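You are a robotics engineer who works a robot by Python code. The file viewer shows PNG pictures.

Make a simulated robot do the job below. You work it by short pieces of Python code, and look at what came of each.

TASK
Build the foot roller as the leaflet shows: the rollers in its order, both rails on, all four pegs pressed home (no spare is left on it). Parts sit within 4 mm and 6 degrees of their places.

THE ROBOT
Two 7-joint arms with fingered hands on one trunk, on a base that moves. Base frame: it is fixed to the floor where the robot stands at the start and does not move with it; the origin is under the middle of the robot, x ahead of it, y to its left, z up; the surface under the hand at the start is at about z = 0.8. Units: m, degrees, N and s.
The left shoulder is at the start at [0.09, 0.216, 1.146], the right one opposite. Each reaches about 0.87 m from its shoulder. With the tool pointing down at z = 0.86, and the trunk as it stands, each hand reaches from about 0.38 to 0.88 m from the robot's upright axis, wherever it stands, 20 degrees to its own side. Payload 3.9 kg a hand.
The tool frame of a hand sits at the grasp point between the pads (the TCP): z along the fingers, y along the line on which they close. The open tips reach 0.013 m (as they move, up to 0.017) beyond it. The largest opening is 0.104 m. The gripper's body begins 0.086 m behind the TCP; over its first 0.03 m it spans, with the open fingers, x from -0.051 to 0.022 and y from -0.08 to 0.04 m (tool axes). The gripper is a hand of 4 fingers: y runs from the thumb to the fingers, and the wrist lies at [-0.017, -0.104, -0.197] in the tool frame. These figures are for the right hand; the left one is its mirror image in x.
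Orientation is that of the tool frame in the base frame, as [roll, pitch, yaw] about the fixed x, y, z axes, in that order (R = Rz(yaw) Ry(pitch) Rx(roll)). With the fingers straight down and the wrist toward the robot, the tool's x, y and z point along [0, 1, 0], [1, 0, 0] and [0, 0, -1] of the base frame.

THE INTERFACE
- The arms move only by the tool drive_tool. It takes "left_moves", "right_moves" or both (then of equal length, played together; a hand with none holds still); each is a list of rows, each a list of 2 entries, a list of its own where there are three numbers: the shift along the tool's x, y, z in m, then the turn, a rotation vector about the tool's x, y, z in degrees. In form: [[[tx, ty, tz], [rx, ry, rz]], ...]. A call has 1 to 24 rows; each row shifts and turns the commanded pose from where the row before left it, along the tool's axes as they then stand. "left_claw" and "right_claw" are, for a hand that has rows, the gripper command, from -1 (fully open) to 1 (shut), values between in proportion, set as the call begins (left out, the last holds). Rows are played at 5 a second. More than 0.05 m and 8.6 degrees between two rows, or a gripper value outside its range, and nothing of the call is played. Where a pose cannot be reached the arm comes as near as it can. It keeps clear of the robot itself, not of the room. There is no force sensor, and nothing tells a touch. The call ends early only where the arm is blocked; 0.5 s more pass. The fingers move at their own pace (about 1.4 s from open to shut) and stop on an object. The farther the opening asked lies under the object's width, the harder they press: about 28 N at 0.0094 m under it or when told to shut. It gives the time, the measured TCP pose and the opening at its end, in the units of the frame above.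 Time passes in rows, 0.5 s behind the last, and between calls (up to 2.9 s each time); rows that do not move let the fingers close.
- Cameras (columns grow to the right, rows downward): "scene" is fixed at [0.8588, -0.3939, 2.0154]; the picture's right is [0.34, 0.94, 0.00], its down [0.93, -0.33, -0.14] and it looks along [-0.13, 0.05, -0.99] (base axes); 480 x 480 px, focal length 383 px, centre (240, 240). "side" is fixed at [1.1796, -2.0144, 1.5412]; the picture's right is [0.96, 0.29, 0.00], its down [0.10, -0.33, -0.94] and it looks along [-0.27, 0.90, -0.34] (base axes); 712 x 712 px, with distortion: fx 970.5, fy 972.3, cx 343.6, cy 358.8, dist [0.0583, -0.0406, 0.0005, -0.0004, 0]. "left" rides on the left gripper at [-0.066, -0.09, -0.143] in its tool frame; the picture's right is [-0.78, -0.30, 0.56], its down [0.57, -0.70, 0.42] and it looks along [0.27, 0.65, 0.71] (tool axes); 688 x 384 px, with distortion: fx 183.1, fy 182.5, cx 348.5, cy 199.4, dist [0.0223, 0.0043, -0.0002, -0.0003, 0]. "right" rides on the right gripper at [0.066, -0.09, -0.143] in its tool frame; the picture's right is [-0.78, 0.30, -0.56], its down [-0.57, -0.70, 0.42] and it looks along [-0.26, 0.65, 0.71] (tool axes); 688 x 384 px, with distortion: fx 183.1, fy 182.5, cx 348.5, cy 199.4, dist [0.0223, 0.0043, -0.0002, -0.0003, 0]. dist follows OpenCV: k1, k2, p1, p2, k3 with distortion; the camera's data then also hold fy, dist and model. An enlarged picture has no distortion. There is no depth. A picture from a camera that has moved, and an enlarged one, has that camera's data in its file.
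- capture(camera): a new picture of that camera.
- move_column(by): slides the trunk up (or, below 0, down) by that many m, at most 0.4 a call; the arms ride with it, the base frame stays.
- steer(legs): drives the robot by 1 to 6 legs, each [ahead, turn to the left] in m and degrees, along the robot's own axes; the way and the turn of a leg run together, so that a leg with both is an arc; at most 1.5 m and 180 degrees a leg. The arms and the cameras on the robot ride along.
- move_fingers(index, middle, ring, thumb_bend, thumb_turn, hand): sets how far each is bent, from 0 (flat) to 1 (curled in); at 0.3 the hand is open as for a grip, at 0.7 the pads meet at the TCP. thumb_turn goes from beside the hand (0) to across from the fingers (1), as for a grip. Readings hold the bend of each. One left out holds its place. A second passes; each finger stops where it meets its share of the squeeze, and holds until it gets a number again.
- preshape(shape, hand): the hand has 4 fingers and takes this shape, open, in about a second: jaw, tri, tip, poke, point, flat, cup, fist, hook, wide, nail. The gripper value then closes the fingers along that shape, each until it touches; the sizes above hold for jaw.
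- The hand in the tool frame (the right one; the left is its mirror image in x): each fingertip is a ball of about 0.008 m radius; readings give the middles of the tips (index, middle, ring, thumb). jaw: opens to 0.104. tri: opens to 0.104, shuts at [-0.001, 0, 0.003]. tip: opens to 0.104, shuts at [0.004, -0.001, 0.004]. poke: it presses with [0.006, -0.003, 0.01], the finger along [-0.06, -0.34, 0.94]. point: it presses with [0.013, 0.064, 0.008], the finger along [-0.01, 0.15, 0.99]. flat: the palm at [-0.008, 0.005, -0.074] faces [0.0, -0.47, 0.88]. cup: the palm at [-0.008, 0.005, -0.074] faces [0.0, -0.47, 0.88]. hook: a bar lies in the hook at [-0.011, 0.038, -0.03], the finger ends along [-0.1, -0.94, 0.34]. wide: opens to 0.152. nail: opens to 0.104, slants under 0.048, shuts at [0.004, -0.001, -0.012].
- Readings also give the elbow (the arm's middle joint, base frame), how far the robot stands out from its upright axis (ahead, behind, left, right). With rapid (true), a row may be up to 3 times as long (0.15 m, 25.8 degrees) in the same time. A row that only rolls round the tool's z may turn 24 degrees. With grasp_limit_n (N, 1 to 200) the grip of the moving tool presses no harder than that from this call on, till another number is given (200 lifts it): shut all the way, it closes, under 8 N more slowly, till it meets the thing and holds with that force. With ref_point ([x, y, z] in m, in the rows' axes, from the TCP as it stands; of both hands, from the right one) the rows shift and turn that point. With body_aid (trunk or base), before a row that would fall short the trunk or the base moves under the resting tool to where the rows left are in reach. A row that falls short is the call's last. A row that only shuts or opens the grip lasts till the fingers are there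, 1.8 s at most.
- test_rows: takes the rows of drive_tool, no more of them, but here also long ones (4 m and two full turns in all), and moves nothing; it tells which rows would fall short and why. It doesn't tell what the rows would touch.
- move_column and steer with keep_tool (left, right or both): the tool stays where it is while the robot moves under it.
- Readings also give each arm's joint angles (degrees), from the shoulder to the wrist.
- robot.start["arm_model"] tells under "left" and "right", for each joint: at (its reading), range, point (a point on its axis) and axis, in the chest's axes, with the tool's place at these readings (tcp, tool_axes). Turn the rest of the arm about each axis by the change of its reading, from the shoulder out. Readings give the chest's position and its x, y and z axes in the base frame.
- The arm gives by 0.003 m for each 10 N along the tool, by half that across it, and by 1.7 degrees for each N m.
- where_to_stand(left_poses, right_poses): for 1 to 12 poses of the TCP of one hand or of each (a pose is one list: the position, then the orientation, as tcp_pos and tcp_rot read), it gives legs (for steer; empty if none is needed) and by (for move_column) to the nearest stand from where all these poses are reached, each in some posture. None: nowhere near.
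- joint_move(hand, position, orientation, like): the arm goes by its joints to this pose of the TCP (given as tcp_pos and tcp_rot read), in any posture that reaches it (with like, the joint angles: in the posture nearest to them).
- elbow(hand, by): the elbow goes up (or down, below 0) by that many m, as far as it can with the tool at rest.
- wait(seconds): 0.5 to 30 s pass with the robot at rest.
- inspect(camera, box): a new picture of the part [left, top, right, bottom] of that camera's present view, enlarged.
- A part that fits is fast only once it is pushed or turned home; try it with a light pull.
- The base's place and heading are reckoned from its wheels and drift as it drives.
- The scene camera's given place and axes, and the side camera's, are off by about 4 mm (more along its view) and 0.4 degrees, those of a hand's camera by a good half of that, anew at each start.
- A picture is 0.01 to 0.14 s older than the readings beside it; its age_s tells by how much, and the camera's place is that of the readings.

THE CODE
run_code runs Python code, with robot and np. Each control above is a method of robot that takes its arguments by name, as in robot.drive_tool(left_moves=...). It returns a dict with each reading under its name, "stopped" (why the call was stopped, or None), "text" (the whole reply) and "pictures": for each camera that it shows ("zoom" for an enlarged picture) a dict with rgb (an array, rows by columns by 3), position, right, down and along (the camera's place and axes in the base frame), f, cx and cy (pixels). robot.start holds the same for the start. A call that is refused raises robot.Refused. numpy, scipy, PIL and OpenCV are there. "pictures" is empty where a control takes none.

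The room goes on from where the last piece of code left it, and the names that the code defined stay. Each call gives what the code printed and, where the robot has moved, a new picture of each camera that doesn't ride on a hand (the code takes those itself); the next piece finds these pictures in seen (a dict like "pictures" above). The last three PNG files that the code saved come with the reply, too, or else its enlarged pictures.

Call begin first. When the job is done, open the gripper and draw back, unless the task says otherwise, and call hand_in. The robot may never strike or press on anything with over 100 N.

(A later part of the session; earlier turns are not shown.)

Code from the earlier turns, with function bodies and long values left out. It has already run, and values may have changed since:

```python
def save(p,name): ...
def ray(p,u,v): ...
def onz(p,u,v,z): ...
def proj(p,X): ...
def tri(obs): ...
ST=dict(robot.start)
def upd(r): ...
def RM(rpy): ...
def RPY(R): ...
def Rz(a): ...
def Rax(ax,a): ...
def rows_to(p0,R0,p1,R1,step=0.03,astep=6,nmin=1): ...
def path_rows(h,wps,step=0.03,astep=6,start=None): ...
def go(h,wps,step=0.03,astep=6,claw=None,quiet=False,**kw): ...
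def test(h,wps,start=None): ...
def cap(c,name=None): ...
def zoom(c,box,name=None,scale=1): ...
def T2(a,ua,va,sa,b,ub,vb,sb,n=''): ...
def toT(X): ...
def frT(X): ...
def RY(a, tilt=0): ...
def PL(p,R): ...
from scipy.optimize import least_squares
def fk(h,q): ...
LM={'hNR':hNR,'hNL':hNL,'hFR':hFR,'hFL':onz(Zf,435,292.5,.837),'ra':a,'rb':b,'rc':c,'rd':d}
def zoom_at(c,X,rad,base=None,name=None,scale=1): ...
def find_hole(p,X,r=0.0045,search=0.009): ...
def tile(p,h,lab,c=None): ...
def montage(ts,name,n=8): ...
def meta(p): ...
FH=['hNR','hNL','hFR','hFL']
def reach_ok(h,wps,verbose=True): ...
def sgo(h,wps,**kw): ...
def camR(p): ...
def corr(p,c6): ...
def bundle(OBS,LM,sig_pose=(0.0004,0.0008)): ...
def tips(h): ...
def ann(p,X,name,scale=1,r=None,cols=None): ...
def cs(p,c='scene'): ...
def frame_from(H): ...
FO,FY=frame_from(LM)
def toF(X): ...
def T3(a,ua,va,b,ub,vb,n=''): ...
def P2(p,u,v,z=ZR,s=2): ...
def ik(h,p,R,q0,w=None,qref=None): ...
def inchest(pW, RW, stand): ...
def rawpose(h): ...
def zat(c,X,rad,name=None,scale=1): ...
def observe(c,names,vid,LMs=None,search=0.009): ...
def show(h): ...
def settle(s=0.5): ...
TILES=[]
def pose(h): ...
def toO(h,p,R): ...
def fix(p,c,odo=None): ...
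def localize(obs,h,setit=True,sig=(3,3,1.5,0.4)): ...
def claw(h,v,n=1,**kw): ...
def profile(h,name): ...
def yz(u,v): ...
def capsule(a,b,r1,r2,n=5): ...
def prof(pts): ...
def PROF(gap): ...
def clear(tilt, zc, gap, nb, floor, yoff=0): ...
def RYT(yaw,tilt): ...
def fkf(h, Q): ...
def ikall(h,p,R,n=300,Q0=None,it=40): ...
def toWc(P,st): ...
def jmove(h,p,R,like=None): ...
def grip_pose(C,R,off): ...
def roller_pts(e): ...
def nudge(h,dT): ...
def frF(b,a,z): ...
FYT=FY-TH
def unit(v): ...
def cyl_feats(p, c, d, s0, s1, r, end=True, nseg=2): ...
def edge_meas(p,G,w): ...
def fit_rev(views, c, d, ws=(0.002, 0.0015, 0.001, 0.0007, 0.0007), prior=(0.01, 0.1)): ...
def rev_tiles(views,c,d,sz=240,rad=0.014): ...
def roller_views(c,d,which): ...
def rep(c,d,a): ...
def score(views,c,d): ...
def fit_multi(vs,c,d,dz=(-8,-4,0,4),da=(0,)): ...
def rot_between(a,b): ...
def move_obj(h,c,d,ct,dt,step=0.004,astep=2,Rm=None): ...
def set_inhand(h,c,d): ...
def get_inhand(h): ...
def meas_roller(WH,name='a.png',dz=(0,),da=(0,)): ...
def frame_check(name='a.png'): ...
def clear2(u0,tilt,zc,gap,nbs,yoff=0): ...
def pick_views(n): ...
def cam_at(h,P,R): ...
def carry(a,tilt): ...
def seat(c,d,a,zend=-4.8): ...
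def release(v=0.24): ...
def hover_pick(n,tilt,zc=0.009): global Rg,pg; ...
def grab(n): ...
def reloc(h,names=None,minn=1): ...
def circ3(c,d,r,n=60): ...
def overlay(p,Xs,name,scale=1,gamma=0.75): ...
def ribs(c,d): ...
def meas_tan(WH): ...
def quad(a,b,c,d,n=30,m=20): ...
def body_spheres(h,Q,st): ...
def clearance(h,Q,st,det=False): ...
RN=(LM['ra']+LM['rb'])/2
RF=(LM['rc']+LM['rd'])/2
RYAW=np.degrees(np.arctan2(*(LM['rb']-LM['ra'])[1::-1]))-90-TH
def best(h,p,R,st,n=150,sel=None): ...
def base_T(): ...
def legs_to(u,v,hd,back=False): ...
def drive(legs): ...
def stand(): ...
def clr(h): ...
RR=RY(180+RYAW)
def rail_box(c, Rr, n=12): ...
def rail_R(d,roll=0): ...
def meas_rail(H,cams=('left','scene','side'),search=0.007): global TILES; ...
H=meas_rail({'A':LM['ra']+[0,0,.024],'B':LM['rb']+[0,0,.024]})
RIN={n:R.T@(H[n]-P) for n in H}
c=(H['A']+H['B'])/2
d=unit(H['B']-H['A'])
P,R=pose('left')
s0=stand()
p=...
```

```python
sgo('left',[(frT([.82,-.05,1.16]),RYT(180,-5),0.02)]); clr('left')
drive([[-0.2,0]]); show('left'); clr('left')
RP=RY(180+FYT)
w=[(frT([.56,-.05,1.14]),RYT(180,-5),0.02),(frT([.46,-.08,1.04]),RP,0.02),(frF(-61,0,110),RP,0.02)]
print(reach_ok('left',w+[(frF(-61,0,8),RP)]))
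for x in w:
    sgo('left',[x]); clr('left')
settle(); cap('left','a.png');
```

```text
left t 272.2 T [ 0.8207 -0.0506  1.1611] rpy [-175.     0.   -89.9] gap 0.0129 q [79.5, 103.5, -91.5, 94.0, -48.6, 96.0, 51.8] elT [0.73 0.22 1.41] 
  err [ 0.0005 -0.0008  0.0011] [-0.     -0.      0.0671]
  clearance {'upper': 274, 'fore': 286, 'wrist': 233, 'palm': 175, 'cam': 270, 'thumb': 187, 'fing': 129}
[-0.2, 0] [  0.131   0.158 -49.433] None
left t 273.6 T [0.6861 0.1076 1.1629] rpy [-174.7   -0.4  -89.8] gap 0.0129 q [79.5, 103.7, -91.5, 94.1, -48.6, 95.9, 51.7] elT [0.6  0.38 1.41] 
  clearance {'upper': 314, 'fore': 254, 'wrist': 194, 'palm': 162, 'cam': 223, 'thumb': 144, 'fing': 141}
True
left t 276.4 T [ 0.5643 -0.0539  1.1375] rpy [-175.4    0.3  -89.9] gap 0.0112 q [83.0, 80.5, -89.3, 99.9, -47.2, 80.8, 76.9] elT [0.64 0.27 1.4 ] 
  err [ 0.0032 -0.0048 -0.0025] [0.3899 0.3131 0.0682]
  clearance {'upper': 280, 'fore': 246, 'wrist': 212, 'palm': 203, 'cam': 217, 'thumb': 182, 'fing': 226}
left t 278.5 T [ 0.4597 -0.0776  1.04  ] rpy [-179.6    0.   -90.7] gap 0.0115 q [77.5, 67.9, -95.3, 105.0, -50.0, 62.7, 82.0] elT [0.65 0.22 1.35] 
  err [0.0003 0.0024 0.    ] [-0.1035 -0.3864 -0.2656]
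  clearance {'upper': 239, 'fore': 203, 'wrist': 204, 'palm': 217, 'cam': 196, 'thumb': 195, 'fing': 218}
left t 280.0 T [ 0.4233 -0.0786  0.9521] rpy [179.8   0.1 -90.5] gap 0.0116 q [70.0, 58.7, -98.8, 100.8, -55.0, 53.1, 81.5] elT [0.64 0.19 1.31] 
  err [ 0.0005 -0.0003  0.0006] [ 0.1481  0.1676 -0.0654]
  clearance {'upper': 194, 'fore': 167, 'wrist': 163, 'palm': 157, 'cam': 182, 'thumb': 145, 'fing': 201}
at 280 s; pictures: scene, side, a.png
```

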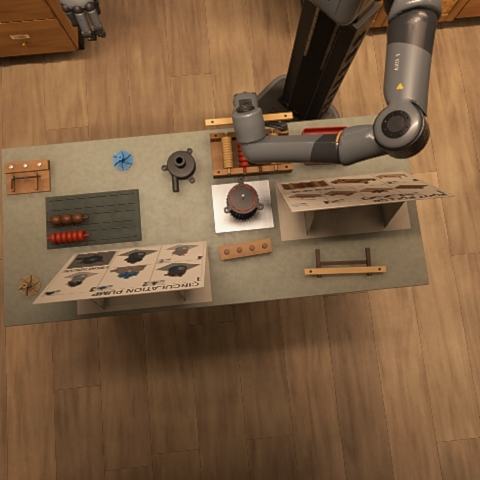

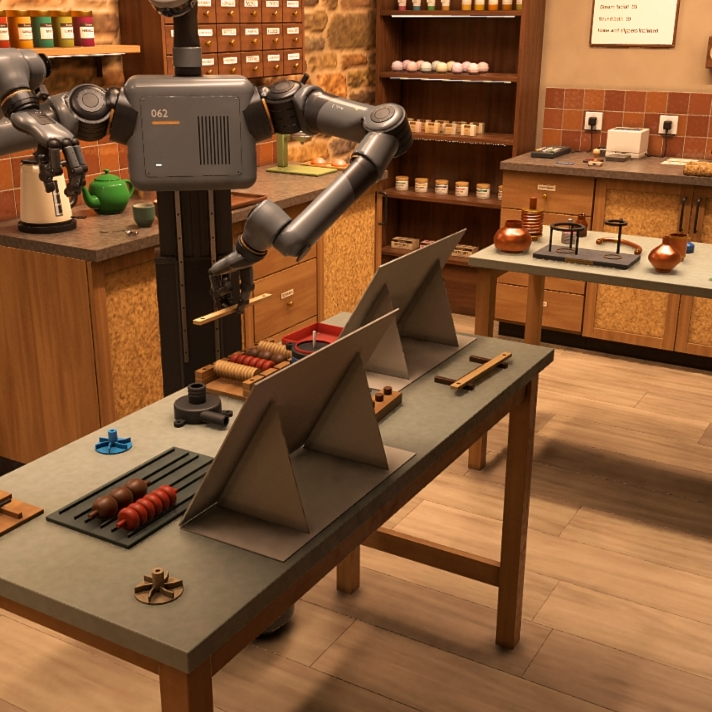

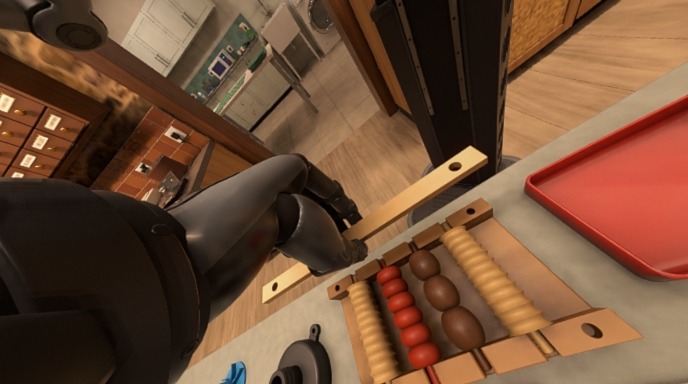

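```python
localize(observe('left',FH,'l',search=0.02),'left',sig=(10,10,2,1))
def rail_now(h='left'): P,R=pose(h); return {n:P+R@RIN[n] for n in RIN}
def rail_rep(H,roll=0,names=('a.png','b.png')):
    global RIN
    P,R=pose('left'); RIN={n:R.T@(H[n]-P) for n in H}; print('F',{n:(toF(H[n])*1000).round(2) for n in H},'in hand',{n:(v*1000).round(1) for n,v in RIN.items()},'gap',ST['left_finger_gap'])
    ks=sorted(H,key=lambda n:toF(H[n])[1]); c=(H[ks[0]]+H[ks[1]])/2; d=unit(H[ks[1]]-H[ks[0]])
    if names[0]: overlay(zat('side',H[ks[0]]-d*.012-[0,0,.005],0.02),[rail_box(c,rail_R(d,roll))],names[0],1.0)
    if names[1]: overlay(zat('left',H['B'],0.025),[rail_box(c,rail_R(d,roll))],names[1],1.2)
    return c,d
sgo('left',[(frF(-61,0,45),RP,0.012)]); settle(); reloc('left')
H=meas_rail(rail_now()); c,d=rail_rep(H)
zat('side',pose('left')[0],0.05,'c.png',1.1);
```

```text
left l [('hNR', 8.9), ('hNL', 8.9), ('hFL', 9.0)]
left shift(T) mm [ 2.07 -1.91  1.28] yaw 0.07 rms 0.07 n 3
left t 282.1 T [ 0.4227 -0.0809  0.8844] rpy [179.8   0.1 -90.5] gap 0.0116 q [63.8, 52.6, -100.5, 92.8, -56.3, 49.5, 76.5] elT [0.63 0.18 1.26] 
  err [-0.0007 -0.0024 -0.0021] [0.148  0.1677 0.007 ]
left l [('hNR', 9.0), ('hNL', 9.0), ('hFL', 9.2)]
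left shift(T) mm [ 0.04  0.2  -0.69] yaw -0.03 rms 0.02 n 3
left le [('A', 9.4), ('B', 9.1)]
scene sc [('A', 9.4), ('B', 9.4)]
side si [('A', 8.3), ('B', 8.5)]
rail fit max res 0.04 n 6
F {'A': array([ -58.53, -110.23,   44.1 ]), 'B': array([-62.78, 105.87,  39.14])} in hand {'A': array([108.3,  -2.7,  -2. ]), 'B': array([-107.8,    1.6,    3.4])} gap 0.0116
at 283 s; pictures: scene, side, a.png, b.png, c.png
```

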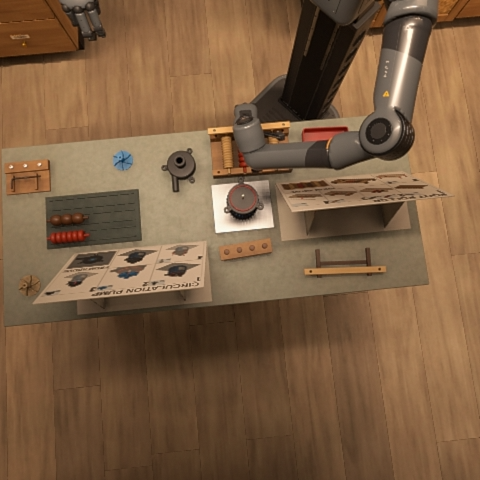

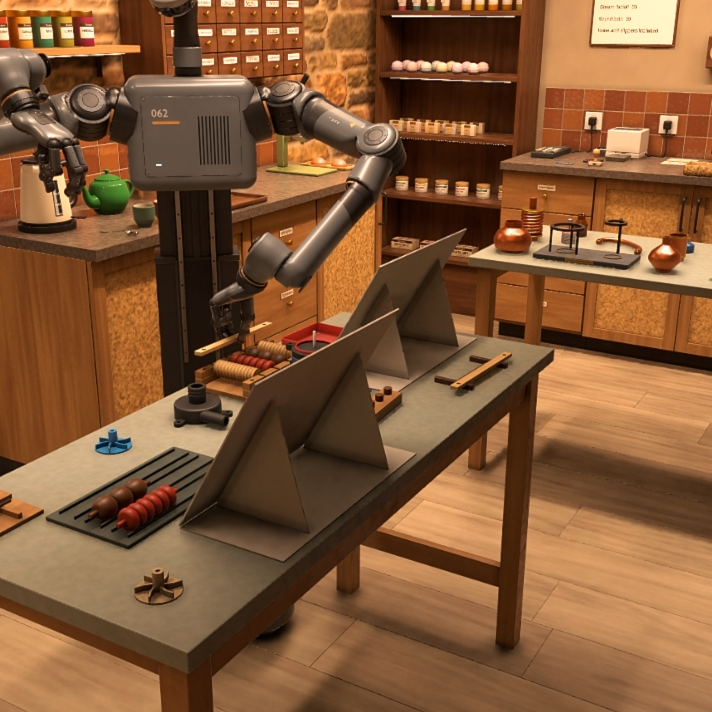

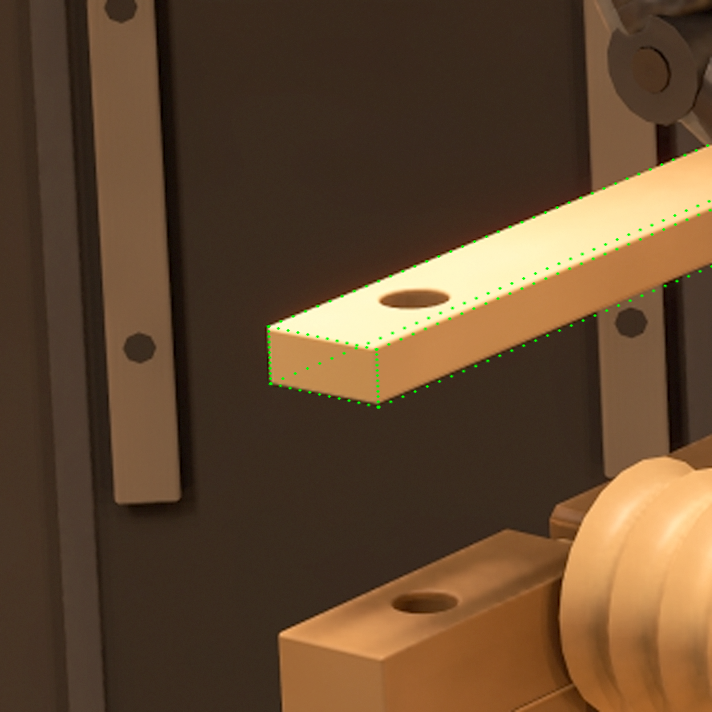

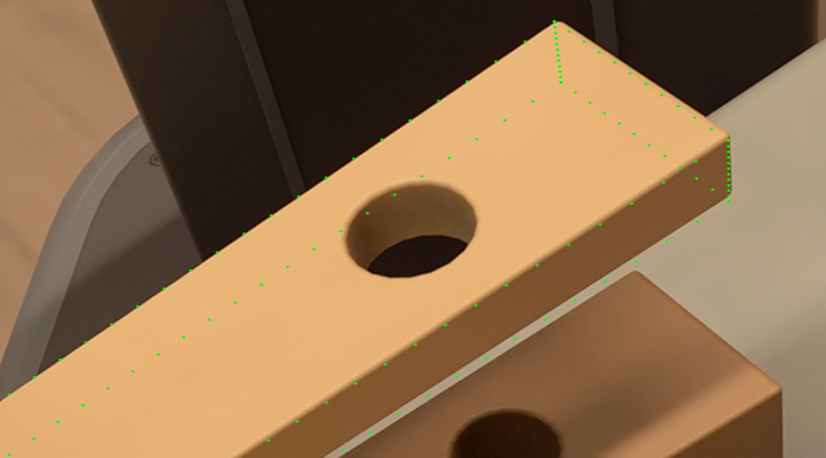

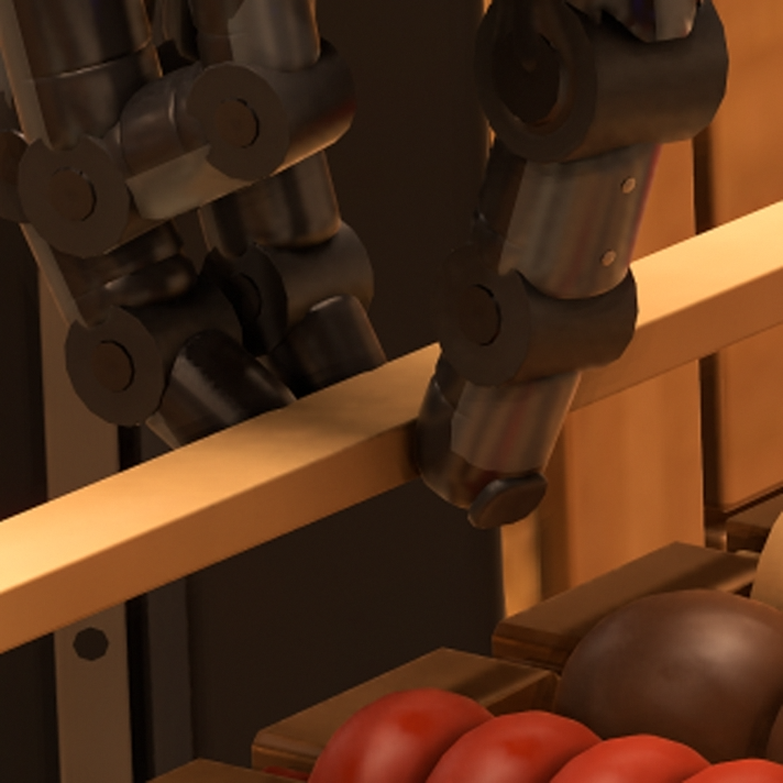

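```python
DA=Rz(FY)@np.array([0,1.,0])
def rail_to(c,d,b,h,step=0.003,**kw):
    move_obj('left',c,d,frF(b,0,7.7+h),DA,step=step,astep=1); reloc('left',VISH)
    H=meas_rail(rail_now(),CAMS_R); return rail_rep(H,**kw)
VISH=['hFR','hFL']; CAMS_R=('left','scene','side')
c,d=rail_to(c,d,-61.06,14,names=(None,None))
c,d=rail_to(c,d,-61.06,3.5,step=0.002,names=('a.png',None))
zat('side',pose('left')[0],0.05,'c.png',1.1);
```

```text
left l [('hFL', 9.1)]
left shift(T) mm [-0.21  0.15  0.  ] yaw 0.0 rms 0.0 n 1
left le [('A', 9.1), ('B', 9.3)]
scene sc [('A', 9.3), ('B', 9.3)]
side si [('A', 8.7), ('B', 8.9)]
rail fit max res 0.23 n 6
F {'A': array([ -62.34, -109.21,   21.85]), 'B': array([-61.68, 106.98,  22.08])} in hand {'A': array([110.7,  -3.1,   1.1]), 'B': array([-105.5,   -0.2,    4.7])} gap 0.012
left l [('hFL', 9.2)]
left shift(T) mm [-0.68 -0.59 -0.31] yaw -0.0 rms 0.0 n 1
left le [('A', 9.2), ('B', 9.3)]
scene sc [('A', 9.3), ('B', 9.3)]
side si [('A', 8.7), ('B', 8.9)]
rail fit max res 0.14 n 6
F {'A': array([ -60.42, -107.8 ,   10.88]), 'B': array([-59.92, 108.4 ,  10.9 ])} in hand {'A': array([109.6,  -3.4,  -0.4]), 'B': array([-106.5,   -0.4,    3.4])} gap 0.012
at 287 s; pictures: scene, side, a.png, c.png
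```

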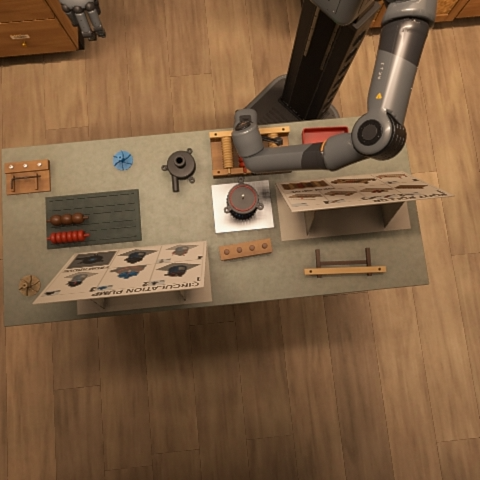

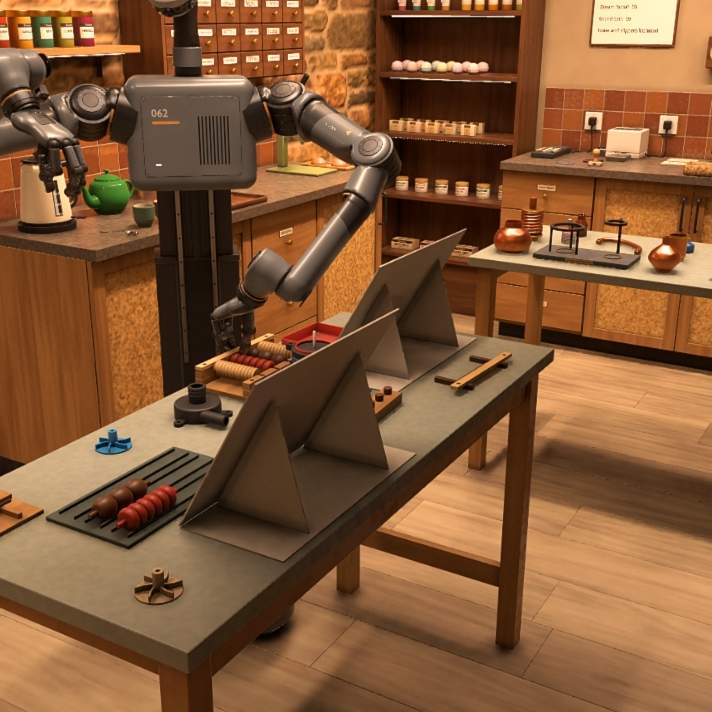

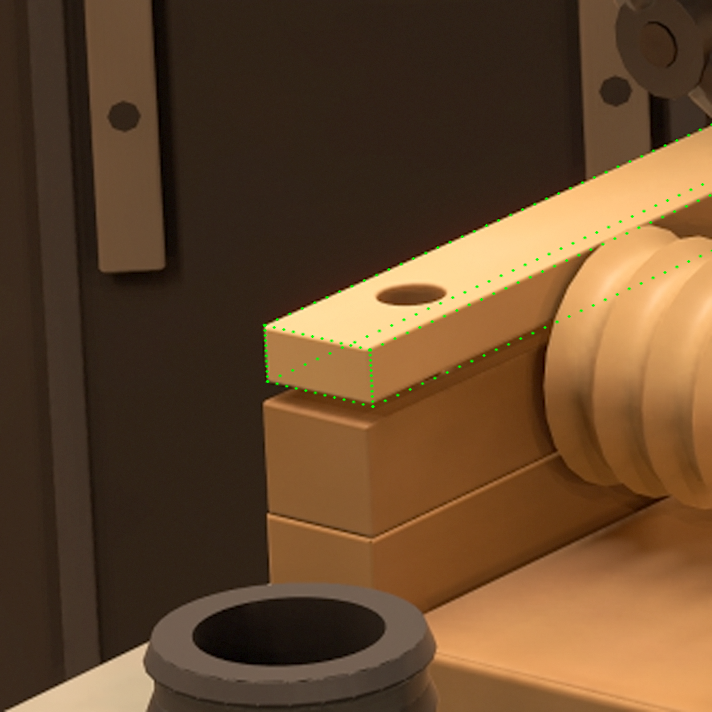

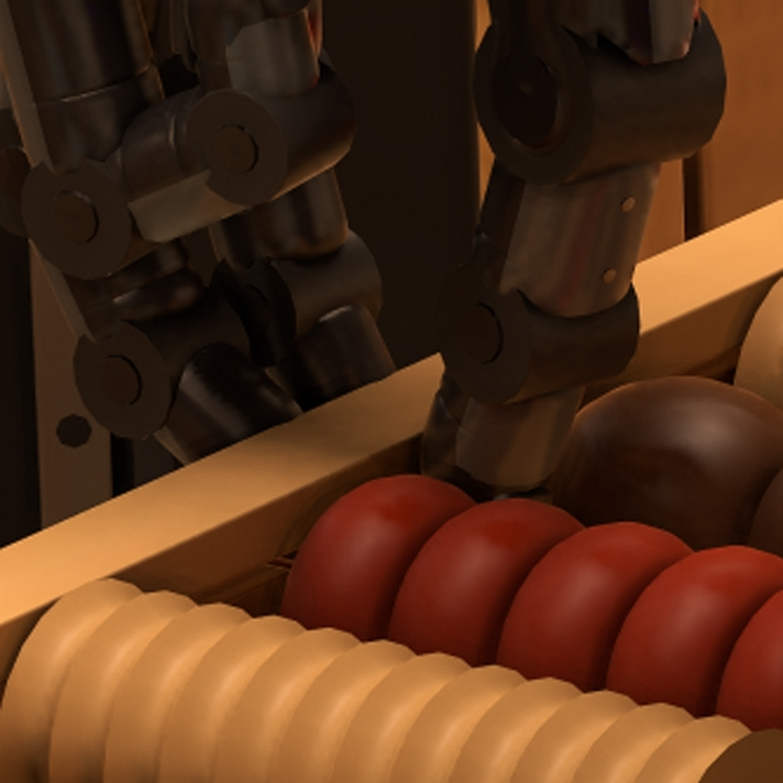

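```python
CAMS_R=('scene','side')
c,d=rail_to(c,d,-61.06,1.3,step=0.001,names=(None,None))
c,d=rail_to(c,d,-61.06,0.8,step=0.001,names=('a.png',None))
```

```text
left l []
scene sc [('A', 9.3), ('B', 9.3)]
side si [('A', 8.7), ('B', 8.9)]
rail fit max res 0.04 n 4
F {'A': array([ -61.43, -107.84,    9.71]), 'B': array([-60.9 , 108.36,   9.79])} in hand {'A': array([108.5,  -3.3,  -0.8]), 'B': array([-107.7,   -0.4,    2.9])} gap 0.012
left l []
scene sc [('A', 9.3), ('B', 9.3)]
side si [('A', 8.8), ('B', 8.9)]
rail fit max res 0.04 n 4
F {'A': array([ -60.64, -108.12,    8.11]), 'B': array([-61.35, 108.09,   8.12])} in hand {'A': array([109.4,  -2.4,  -0.7]), 'B': array([-106.7,   -0.5,    2.7])} gap 0.012
at 289 s; pictures: scene, side, a.png
```

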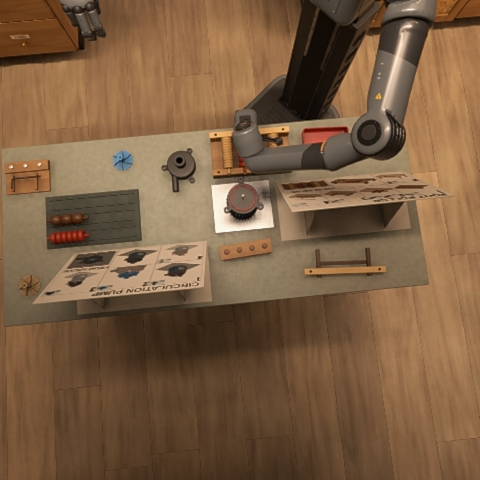

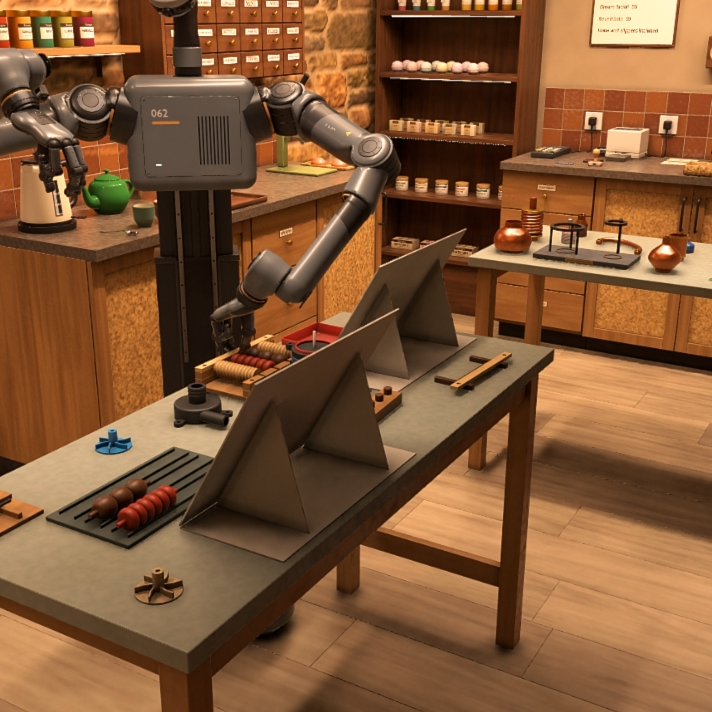

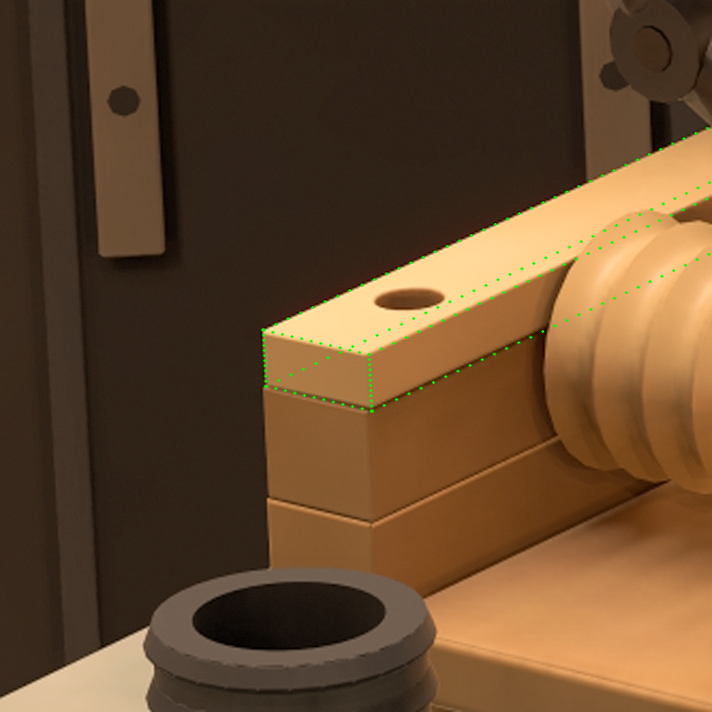

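```python
def rail_chk(H):
    H=meas_rail(H,CAMS_R); print({n:(toF(H[n])*1000).round(2) for n in H}); return H
HN=rail_now()
claw('left',1,n=3,grasp_limit_n=4); HN=rail_chk(HN)
claw('left',0.5,n=3); HN=rail_chk(HN)
zat('side',pose('left')[0],0.05,'c.png',1.0);
```

```text
left claw 1 gap 0.0124 tips [[-8.0, 13.8, 4.4], [10.5, 15.0, 3.7], [30.3, -3.8, -64.0], [-0.1, -15.7, 2.7]] [0.65, 0.65, 1.0, 0.64, 1.0] 
scene sc [('A', 9.3), ('B', 9.3)]
side si [('A', 8.8), ('B', 8.9)]
rail fit max res 0.04 n 4
{'A': array([ -59.24, -107.8 ,    8.11]), 'B': array([-62.05, 108.39,   8.14])}
left claw 0.5 gap 0.0245 tips [[-8.7, 20.9, 4.4], [10.5, 20.8, 5.0], [30.0, -6.4, -54.8], [-0.4, -22.8, 3.3]] [0.59, 0.6, 0.95, 0.6, 1.0] 
scene sc [('A', 9.3), ('B', 9.4)]
side si [('A', 8.9), ('B', 9.0)]
rail fit max res 0.04 n 4
{'A': array([ -59.13, -107.78,    7.95]), 'B': array([-61.63, 108.4 ,   7.97])}
at 292 s; pictures: scene, side, c.png
```

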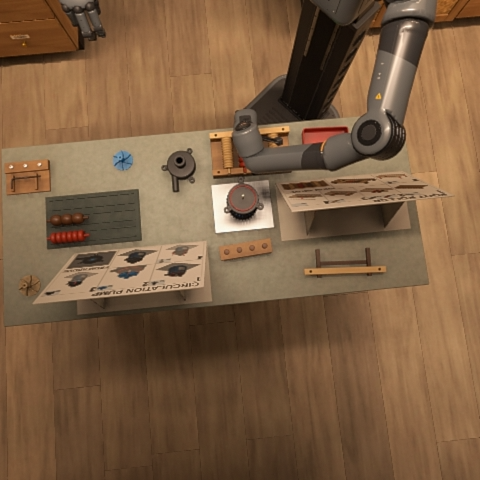

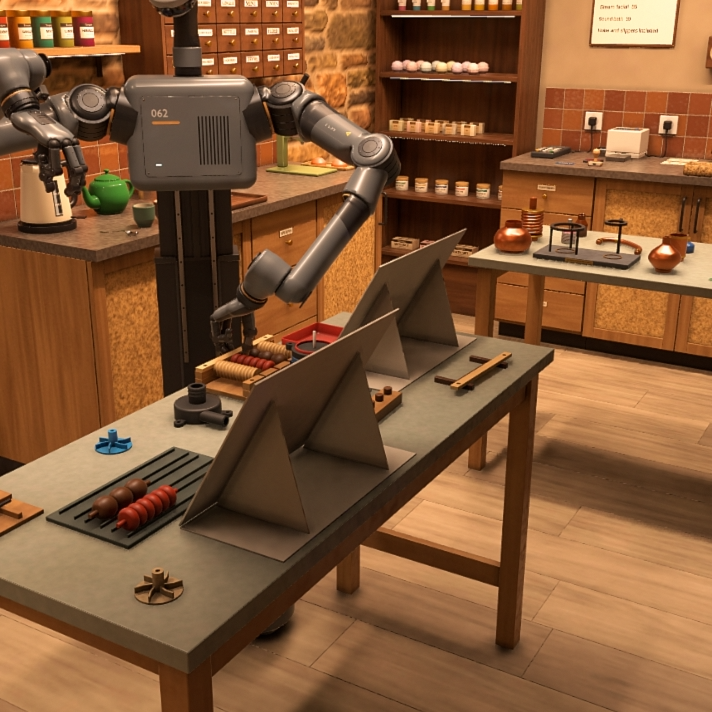

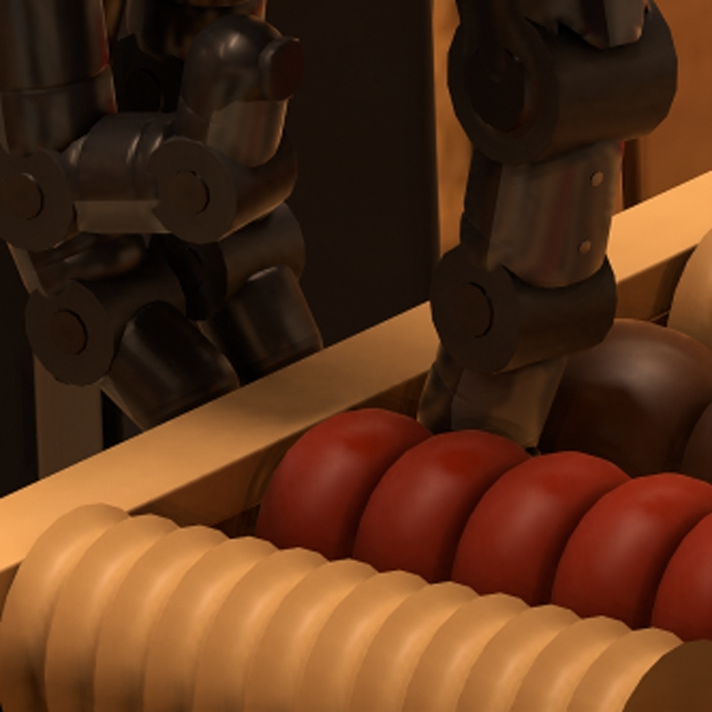

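```python
claw('left',1,n=1,grasp_limit_n=4); settle(); HN=rail_chk(HN); c,d=rail_rep(HN,names=(None,None))
for i in range(4):
    err=max(np.abs(toF(rail_now()[n])[:2]*1000-np.array([-61.06,s*108.1])).max() for n,s in(('A',-1),('B',1)))
    if err<0.35: break
    c,d=rail_to(c,d,-61.06,0.4,step=0.0005,names=(None,None))
```

```text
left claw 1 gap 0.013 tips [[-7.3, 14.6, 4.6], [11.0, 14.1, 3.4], [29.0, -7.2, -59.4], [0.1, -16.8, 3.0]] [0.65, 0.65, 0.98, 0.64, 1.0] 
scene sc [('A', 9.3), ('B', 9.3)]
side si [('A', 8.8), ('B', 9.0)]
rail fit max res 0.04 n 4
{'A': array([ -59.96, -107.89,    8.12]), 'B': array([-61.63, 108.31,   8.12])}
F {'A': array([ -59.96, -107.89,    8.12]), 'B': array([-61.63, 108.31,   8.12])} in hand {'A': array([109.2,  -3.2,  -0.6]), 'B': array([-107. ,   -0.3,    2.8])} gap 0.0129
left l []
scene sc [('A', 9.3), ('B', 9.3)]
side si [('A', 8.8), ('B', 8.9)]
rail fit max res 0.04 n 4
F {'A': array([ -60.71, -108.  ,    8.12]), 'B': array([-60.93, 108.21,   8.15])} in hand {'A': array([109.2,  -3.7,  -0.8]), 'B': array([-106.9,    0. ,    2.9])} gap 0.0129
left l []
scene sc [('A', 9.3), ('B', 9.3)]
side si [('A', 8.8), ('B', 9.0)]
rail fit max res 0.03 n 4
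F {'A': array([ -62.88, -108.08,    8.08]), 'B': array([-60.32, 108.11,   8.11])} in hand {'A': array([109.1,  -3. ,  -1. ]), 'B': array([-107. ,   -2.1,    2.4])} gap 0.0129
left l []
scene sc [('A', 9.3), ('B', 9.3)]
side si [('A', 8.8), ('B', 9.0)]
rail fit max res 0.05 n 4
F {'A': array([ -61.65, -108.19,    8.07]), 'B': array([-60.01, 108.01,   8.1 ])} in hand {'A': array([109.3,  -2.4,   0.3]), 'B': array([-106.8,   -2.4,    4.1])} gap 0.0118
left l []
scene sc [('A', 9.3), ('B', 9.3)]
side si [('A', 8.8), ('B', 9.0)]
rail fit max res 0.04 n 4
F {'A': array([ -60.77, -108.14,    8.1 ]), 'B': array([-60.96, 108.06,   8.13])} in hand {'A': array([109.3,  -2.5,   0.4]), 'B': array([-106.9,   -2.2,    4.1])} gap 0.0117
at 298 s; pictures: scene, side, 1093_zoom.png, 1095_zoom.png, 1096_zoom.png
```

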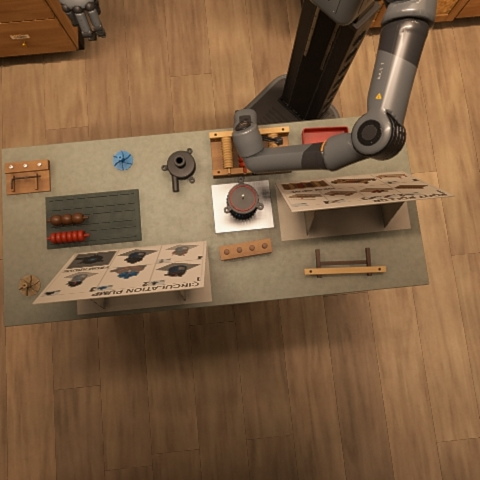

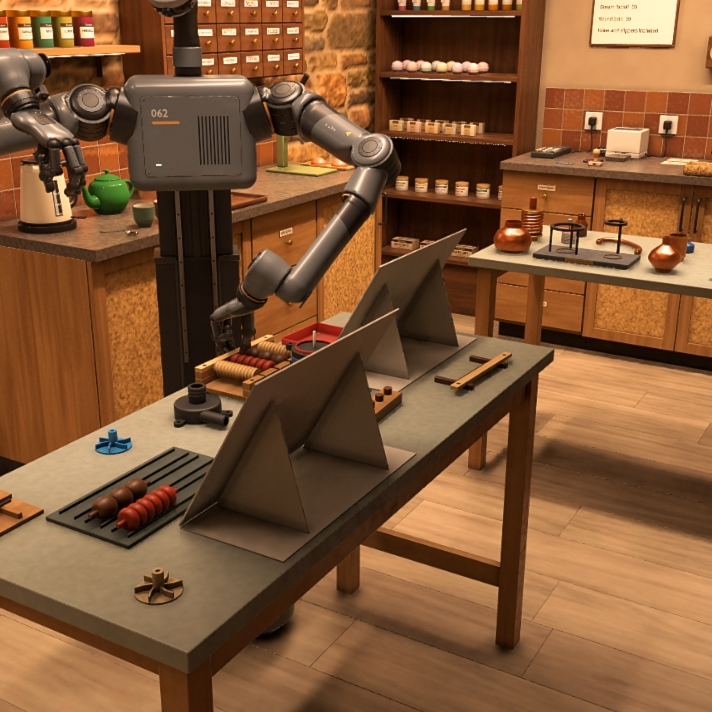

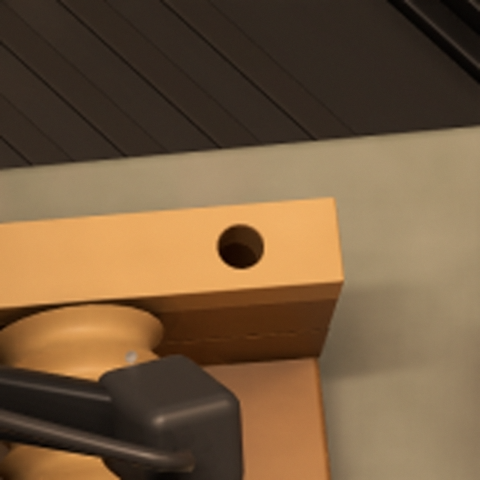

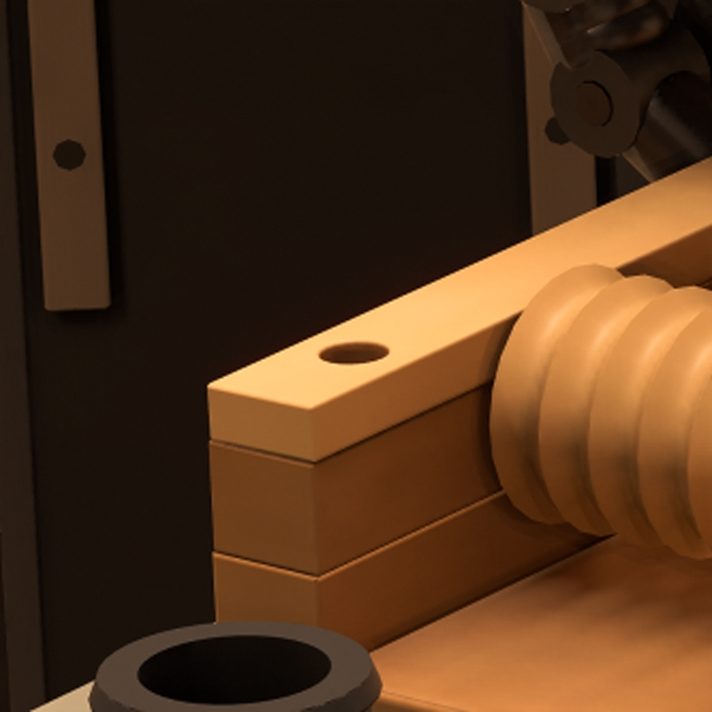

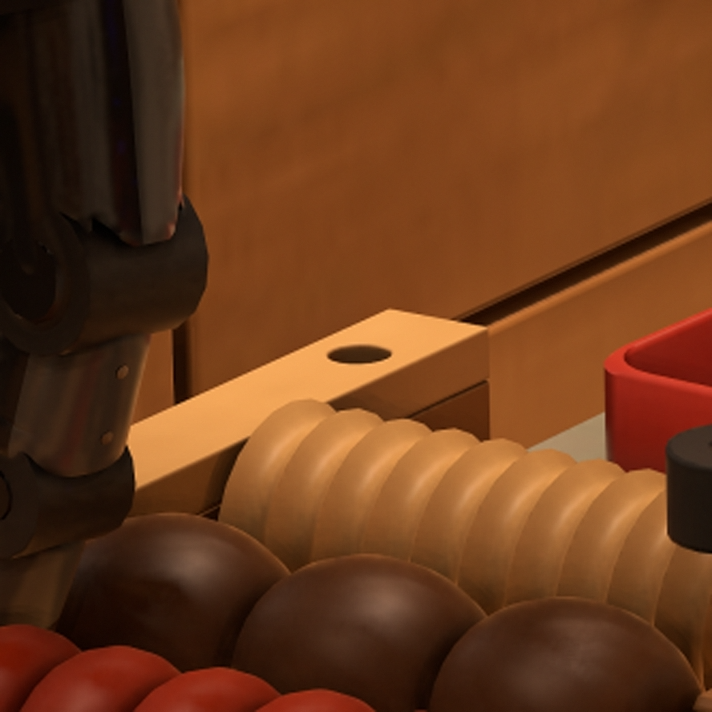

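```python
HN=rail_now(); claw('left',0.5,n=3); HN=rail_chk(HN)
err=max(np.abs(toF(HN[n])[:2]*1000-np.array([-61.06,s*108.1])).max() for n,s in(('A',-1),('B',1)))
if err<1.0:
    P,R=pose('left'); sgo('left',[(P+[0,0,.02],None,0.004),(P+[0,0,.10],None,0.02)]); HN=rail_chk(HN)
    for o in observe('scene',['hFR','hFL'],'sc'): print(o['lm'],((toF(onz(cs(o['p']),*o['uv'],FO[2]))-toF(LM[o['lm']]))*1000).round(2))
zat('side',frF(0,0,0),0.12,'b.png',1.1);
```

```text
left claw 0.5 gap 0.0239 tips [[-9.5, 20.7, 4.1], [11.6, 21.4, 4.2], [30.2, -6.9, -54.1], [0.4, -22.4, 2.6]] [0.59, 0.59, 0.95, 0.61, 1.0] 
scene sc [('A', 9.3), ('B', 9.4)]
side si [('A', 8.9), ('B', 9.1)]
rail fit max res 0.04 n 4
{'A': array([ -60.09, -108.18,    7.95]), 'B': array([-61.12, 108.02,   7.96])}
left t 301.8 T [ 0.4209 -0.0765  0.9495] rpy [179.9   1.  -90.4] gap 0.0232 q [69.6, 58.5, -98.5, 101.1, -55.9, 53.6, 82.8] elT [0.64 0.19 1.3 ] 
  err [ 0.0005  0.0008 -0.0022] [-0.   0.   0.1]
scene sc [('A', 9.3)]
side si [('A', 9.0), ('B', 9.1)]
rail fit max res 0.02 n 3
{'A': array([ -60.08, -108.21,    7.97]), 'B': array([-61.06, 107.99,   7.98])}
scene sc [('hFR', 9.0), ('hFL', 9.1)]
hFR [ 0.04 -0.01  0.  ]
hFL [ 0.03 -0.03 -0.02]
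at 302 s; pictures: scene, side, b.png
```

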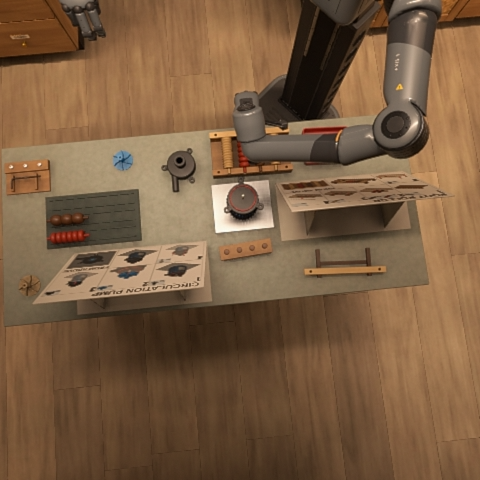

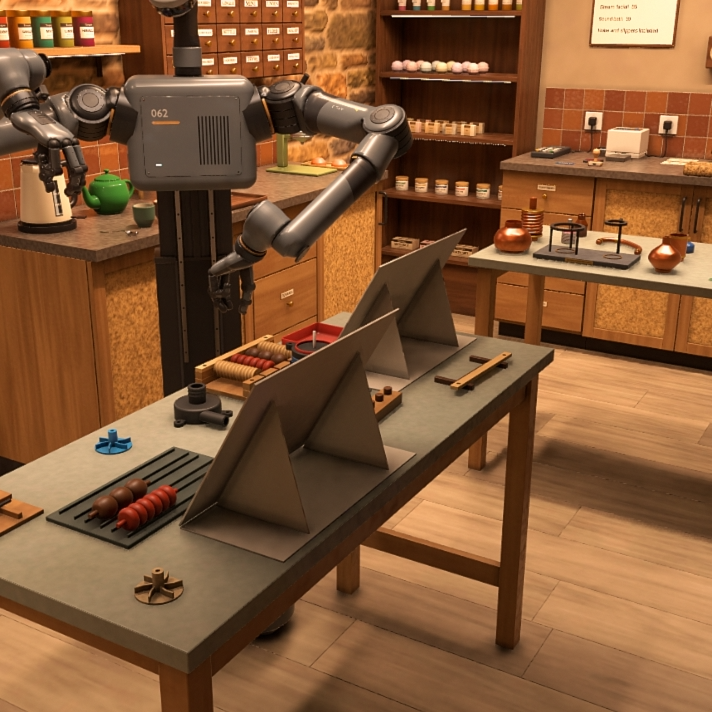

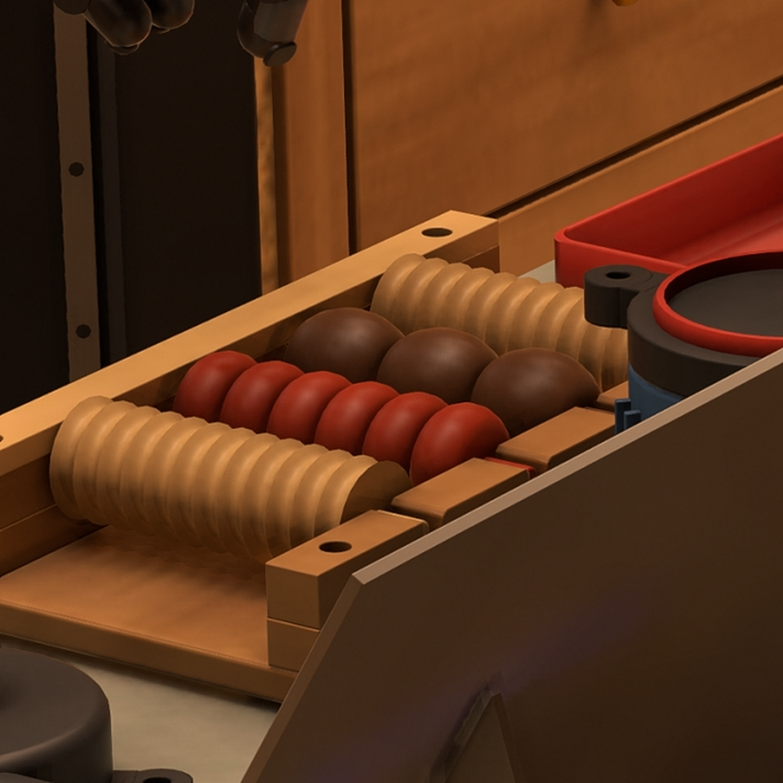

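```python
LM['nR']=HN['A']; LM['nL']=HN['B']
sgo('left',[(frT([.46,-.08,1.04]),RP,0.025),(frT([.56,-.05,1.15]),RYT(180,-5),0.025),(frT([.686,.108,1.17]),RYT(180,-5),0.025)]); clr('left')
drive([[0.2,0]]); show('left'); clr('left')
sgo('left',[(frT([.888,.16,1.13]),RYT(180+RYAW,-5))]); settle(); clr('left')
localize(observe('left',['rc','rd'],'l',search=0.02),'left',sig=(10,10,2,1))
for z in (1.04,0.96,0.89):
    sgo('left',[(np.array([*RF[:2],z]),RR)],step=0.02,quiet=True); settle(); show('left'); clr('left')
    if clearance('left',np.array(ST['left_joint angles']),stand())[0]<0.06: break
    localize(observe('left',['rc','rd'],'l',search=0.01),'left')
cap('left','a.png');
```

```text
left t 306.4 T [0.6857 0.1067 1.17  ] rpy [-175.2   -0.1  -90.3] gap 0.0232 q [78.2, 105.2, -88.8, 95.5, -48.4, 97.5, 52.2] elT [0.59 0.38 1.41] 
  err [-0.0006 -0.0012  0.    ] [-0.0466  0.2187 -0.2927]
  clearance {'upper': 315, 'fore': 263, 'wrist': 203, 'palm': 172, 'cam': 233, 'thumb': 154, 'fing': 150}
[0.2, 0] [  0.266   0.006 -49.592] None
left t 308.6 T [ 0.8172 -0.0448  1.1713] rpy [-175.2   -0.1  -90.2] gap 0.0232 q [78.3, 105.2, -88.8, 95.6, -48.4, 97.5, 52.3] elT [0.73 0.24 1.41] 
  clearance {'upper': 273, 'fore': 287, 'wrist': 239, 'palm': 182, 'cam': 277, 'thumb': 193, 'fing': 136}
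left t 310.7 T [0.8878 0.159  1.1304] rpy [-175.     0.   -93.6] gap 0.0232 q [65.7, 119.4, -94.7, 81.9, -54.7, 101.4, 15.5] elT [0.68 0.28 1.43] 
  err [-0.0005 -0.0009  0.0004] [-0.     -0.     -0.2263]
  clearance {'upper': 288, 'fore': 279, 'wrist': 242, 'palm': 178, 'cam': 294, 'thumb': 211, 'fing': 134}
left l [('rc', 9.5), ('rd', 9.4)]
left shift(T) mm [-0.58  0.33 -0.03] yaw -0.04 rms 0.0 n 2
left t 313.2 T [0.8867 0.1797 1.0401] rpy [-179.8    0.3  -93.4] gap 0.0232 q [57.4, 110.0, -101.9, 74.1, -49.2, 93.6, 7.9] elT [0.71 0.26 1.4 ] 
  clearance {'upper': 267, 'fore': 228, 'wrist': 194, 'palm': 131, 'cam': 249, 'thumb': 180, 'fing': 104}
left l [('rc', 9.4), ('rd', 9.4)]
left shift(T) mm [-0.59 -0.81  2.51] yaw 0.03 rms 0.05 n 2
left t 315.3 T [0.8909 0.1776 0.9596] rpy [179.9  -0.3 -93.5] gap 0.0232 q [55.5, 99.4, -112.2, 67.0, -41.8, 84.2, 2.5] elT [0.74 0.23 1.37] 
  clearance {'upper': 239, 'fore': 186, 'wrist': 173, 'palm': 119, 'cam': 228, 'thumb': 185, 'fing': 123}
left l [('rc', 9.5), ('rd', 9.5)]
left shift(T) mm [ 0.54  1.12 -1.53] yaw -0.06 rms 0.02 n 2
left t 317.1 T [0.8871 0.1795 0.8911] rpy [179.8   0.2 -93. ] gap 0.0232 q [47.8, 89.8, -112.9, 59.5, -35.7, 78.7, -0.5] elT [0.75 0.21 1.33] 
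  clearance {'upper': 200, 'fore': 147, 'wrist': 173, 'palm': 135, 'cam': 224, 'thumb': 208, 'fing': 139}
left l [('rc', 9.5), ('rd', 9.5)]
left shift(T) mm [-0.37  0.4  -0.37] yaw -0.09 rms 0.01 n 2
at 317 s; pictures: scene, side, a.png
```

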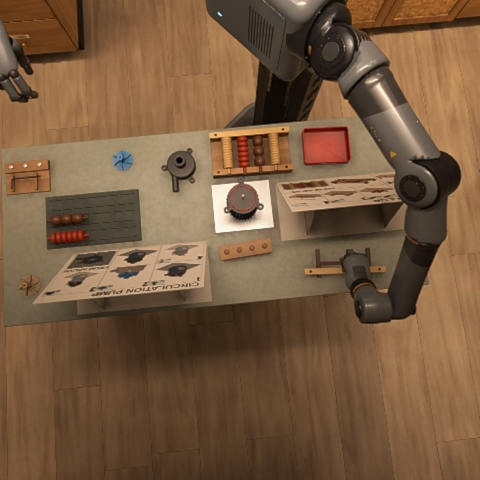

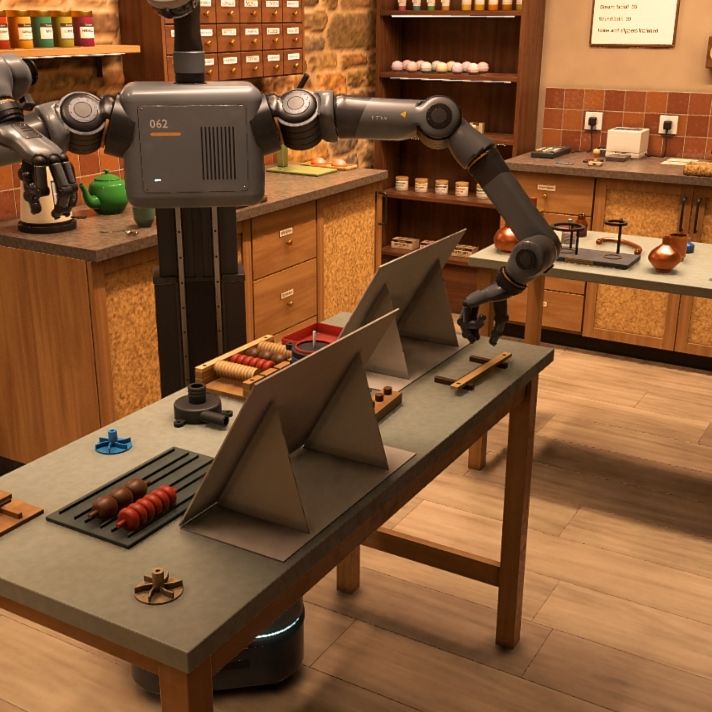

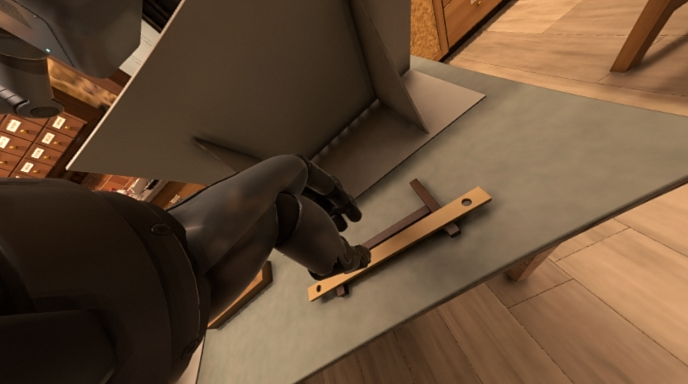

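```python
claw('left',0.47)
sgo('left',[(np.array([*RF[:2],.840]),RR)],step=0.012,quiet=True); settle(); clr('left'); localize(observe('left',['rc','rd'],'l'),'left')
sgo('left',[(np.array([*RF[:2],.832]),RR,0.003),(np.array([*RF[:2],.8198]),RR,0.003)],quiet=True); settle(); localize(observe('left',['rc','rd'],'l'),'left'); show('left'); clr('left')
print((toT(pose('left')[0]-RF)*1000).round(1))
p=zat('side',RF+[0,0,.01],0.045); ann(p,tips('left'),'a.png',1.0,0.008)
```

```text
left claw 0.47 gap 0.024 tips [[-9.5, 20.7, 4.1], [11.6, 21.4, 4.2], [30.2, -6.9, -54.1], [0.1, -22.4, 3.5]] [0.59, 0.59, 0.95, 0.61, 1.0] 
  clearance {'upper': 159, 'fore': 116, 'wrist': 187, 'palm': 144, 'cam': 235, 'thumb': 194, 'fing': 127}
left l [('rc', 9.4), ('rd', 9.5)]
left shift(T) mm [ 0.12 -1.52 -0.45] yaw 0.1 rms 0.01 n 2
left l [('rc', 9.3), ('rd', 9.3)]
left shift(T) mm [1.87 0.79 0.39] yaw -0.06 rms 0.01 n 2
left t 321.9 T [0.8894 0.1775 0.8212] rpy [179.5  -0.3 -93.5] gap 0.024 q [39.1, 76.9, -112.0, 45.0, -29.0, 77.5, -5.8] elT [0.75 0.19 1.26] 
  clearance {'upper': 137, 'fore': 102, 'wrist': 194, 'palm': 141, 'cam': 246, 'thumb': 191, 'fing': 124}
[ 1.3 -1.3  3.7]
at 322 s; pictures: scene, side, a.png
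```

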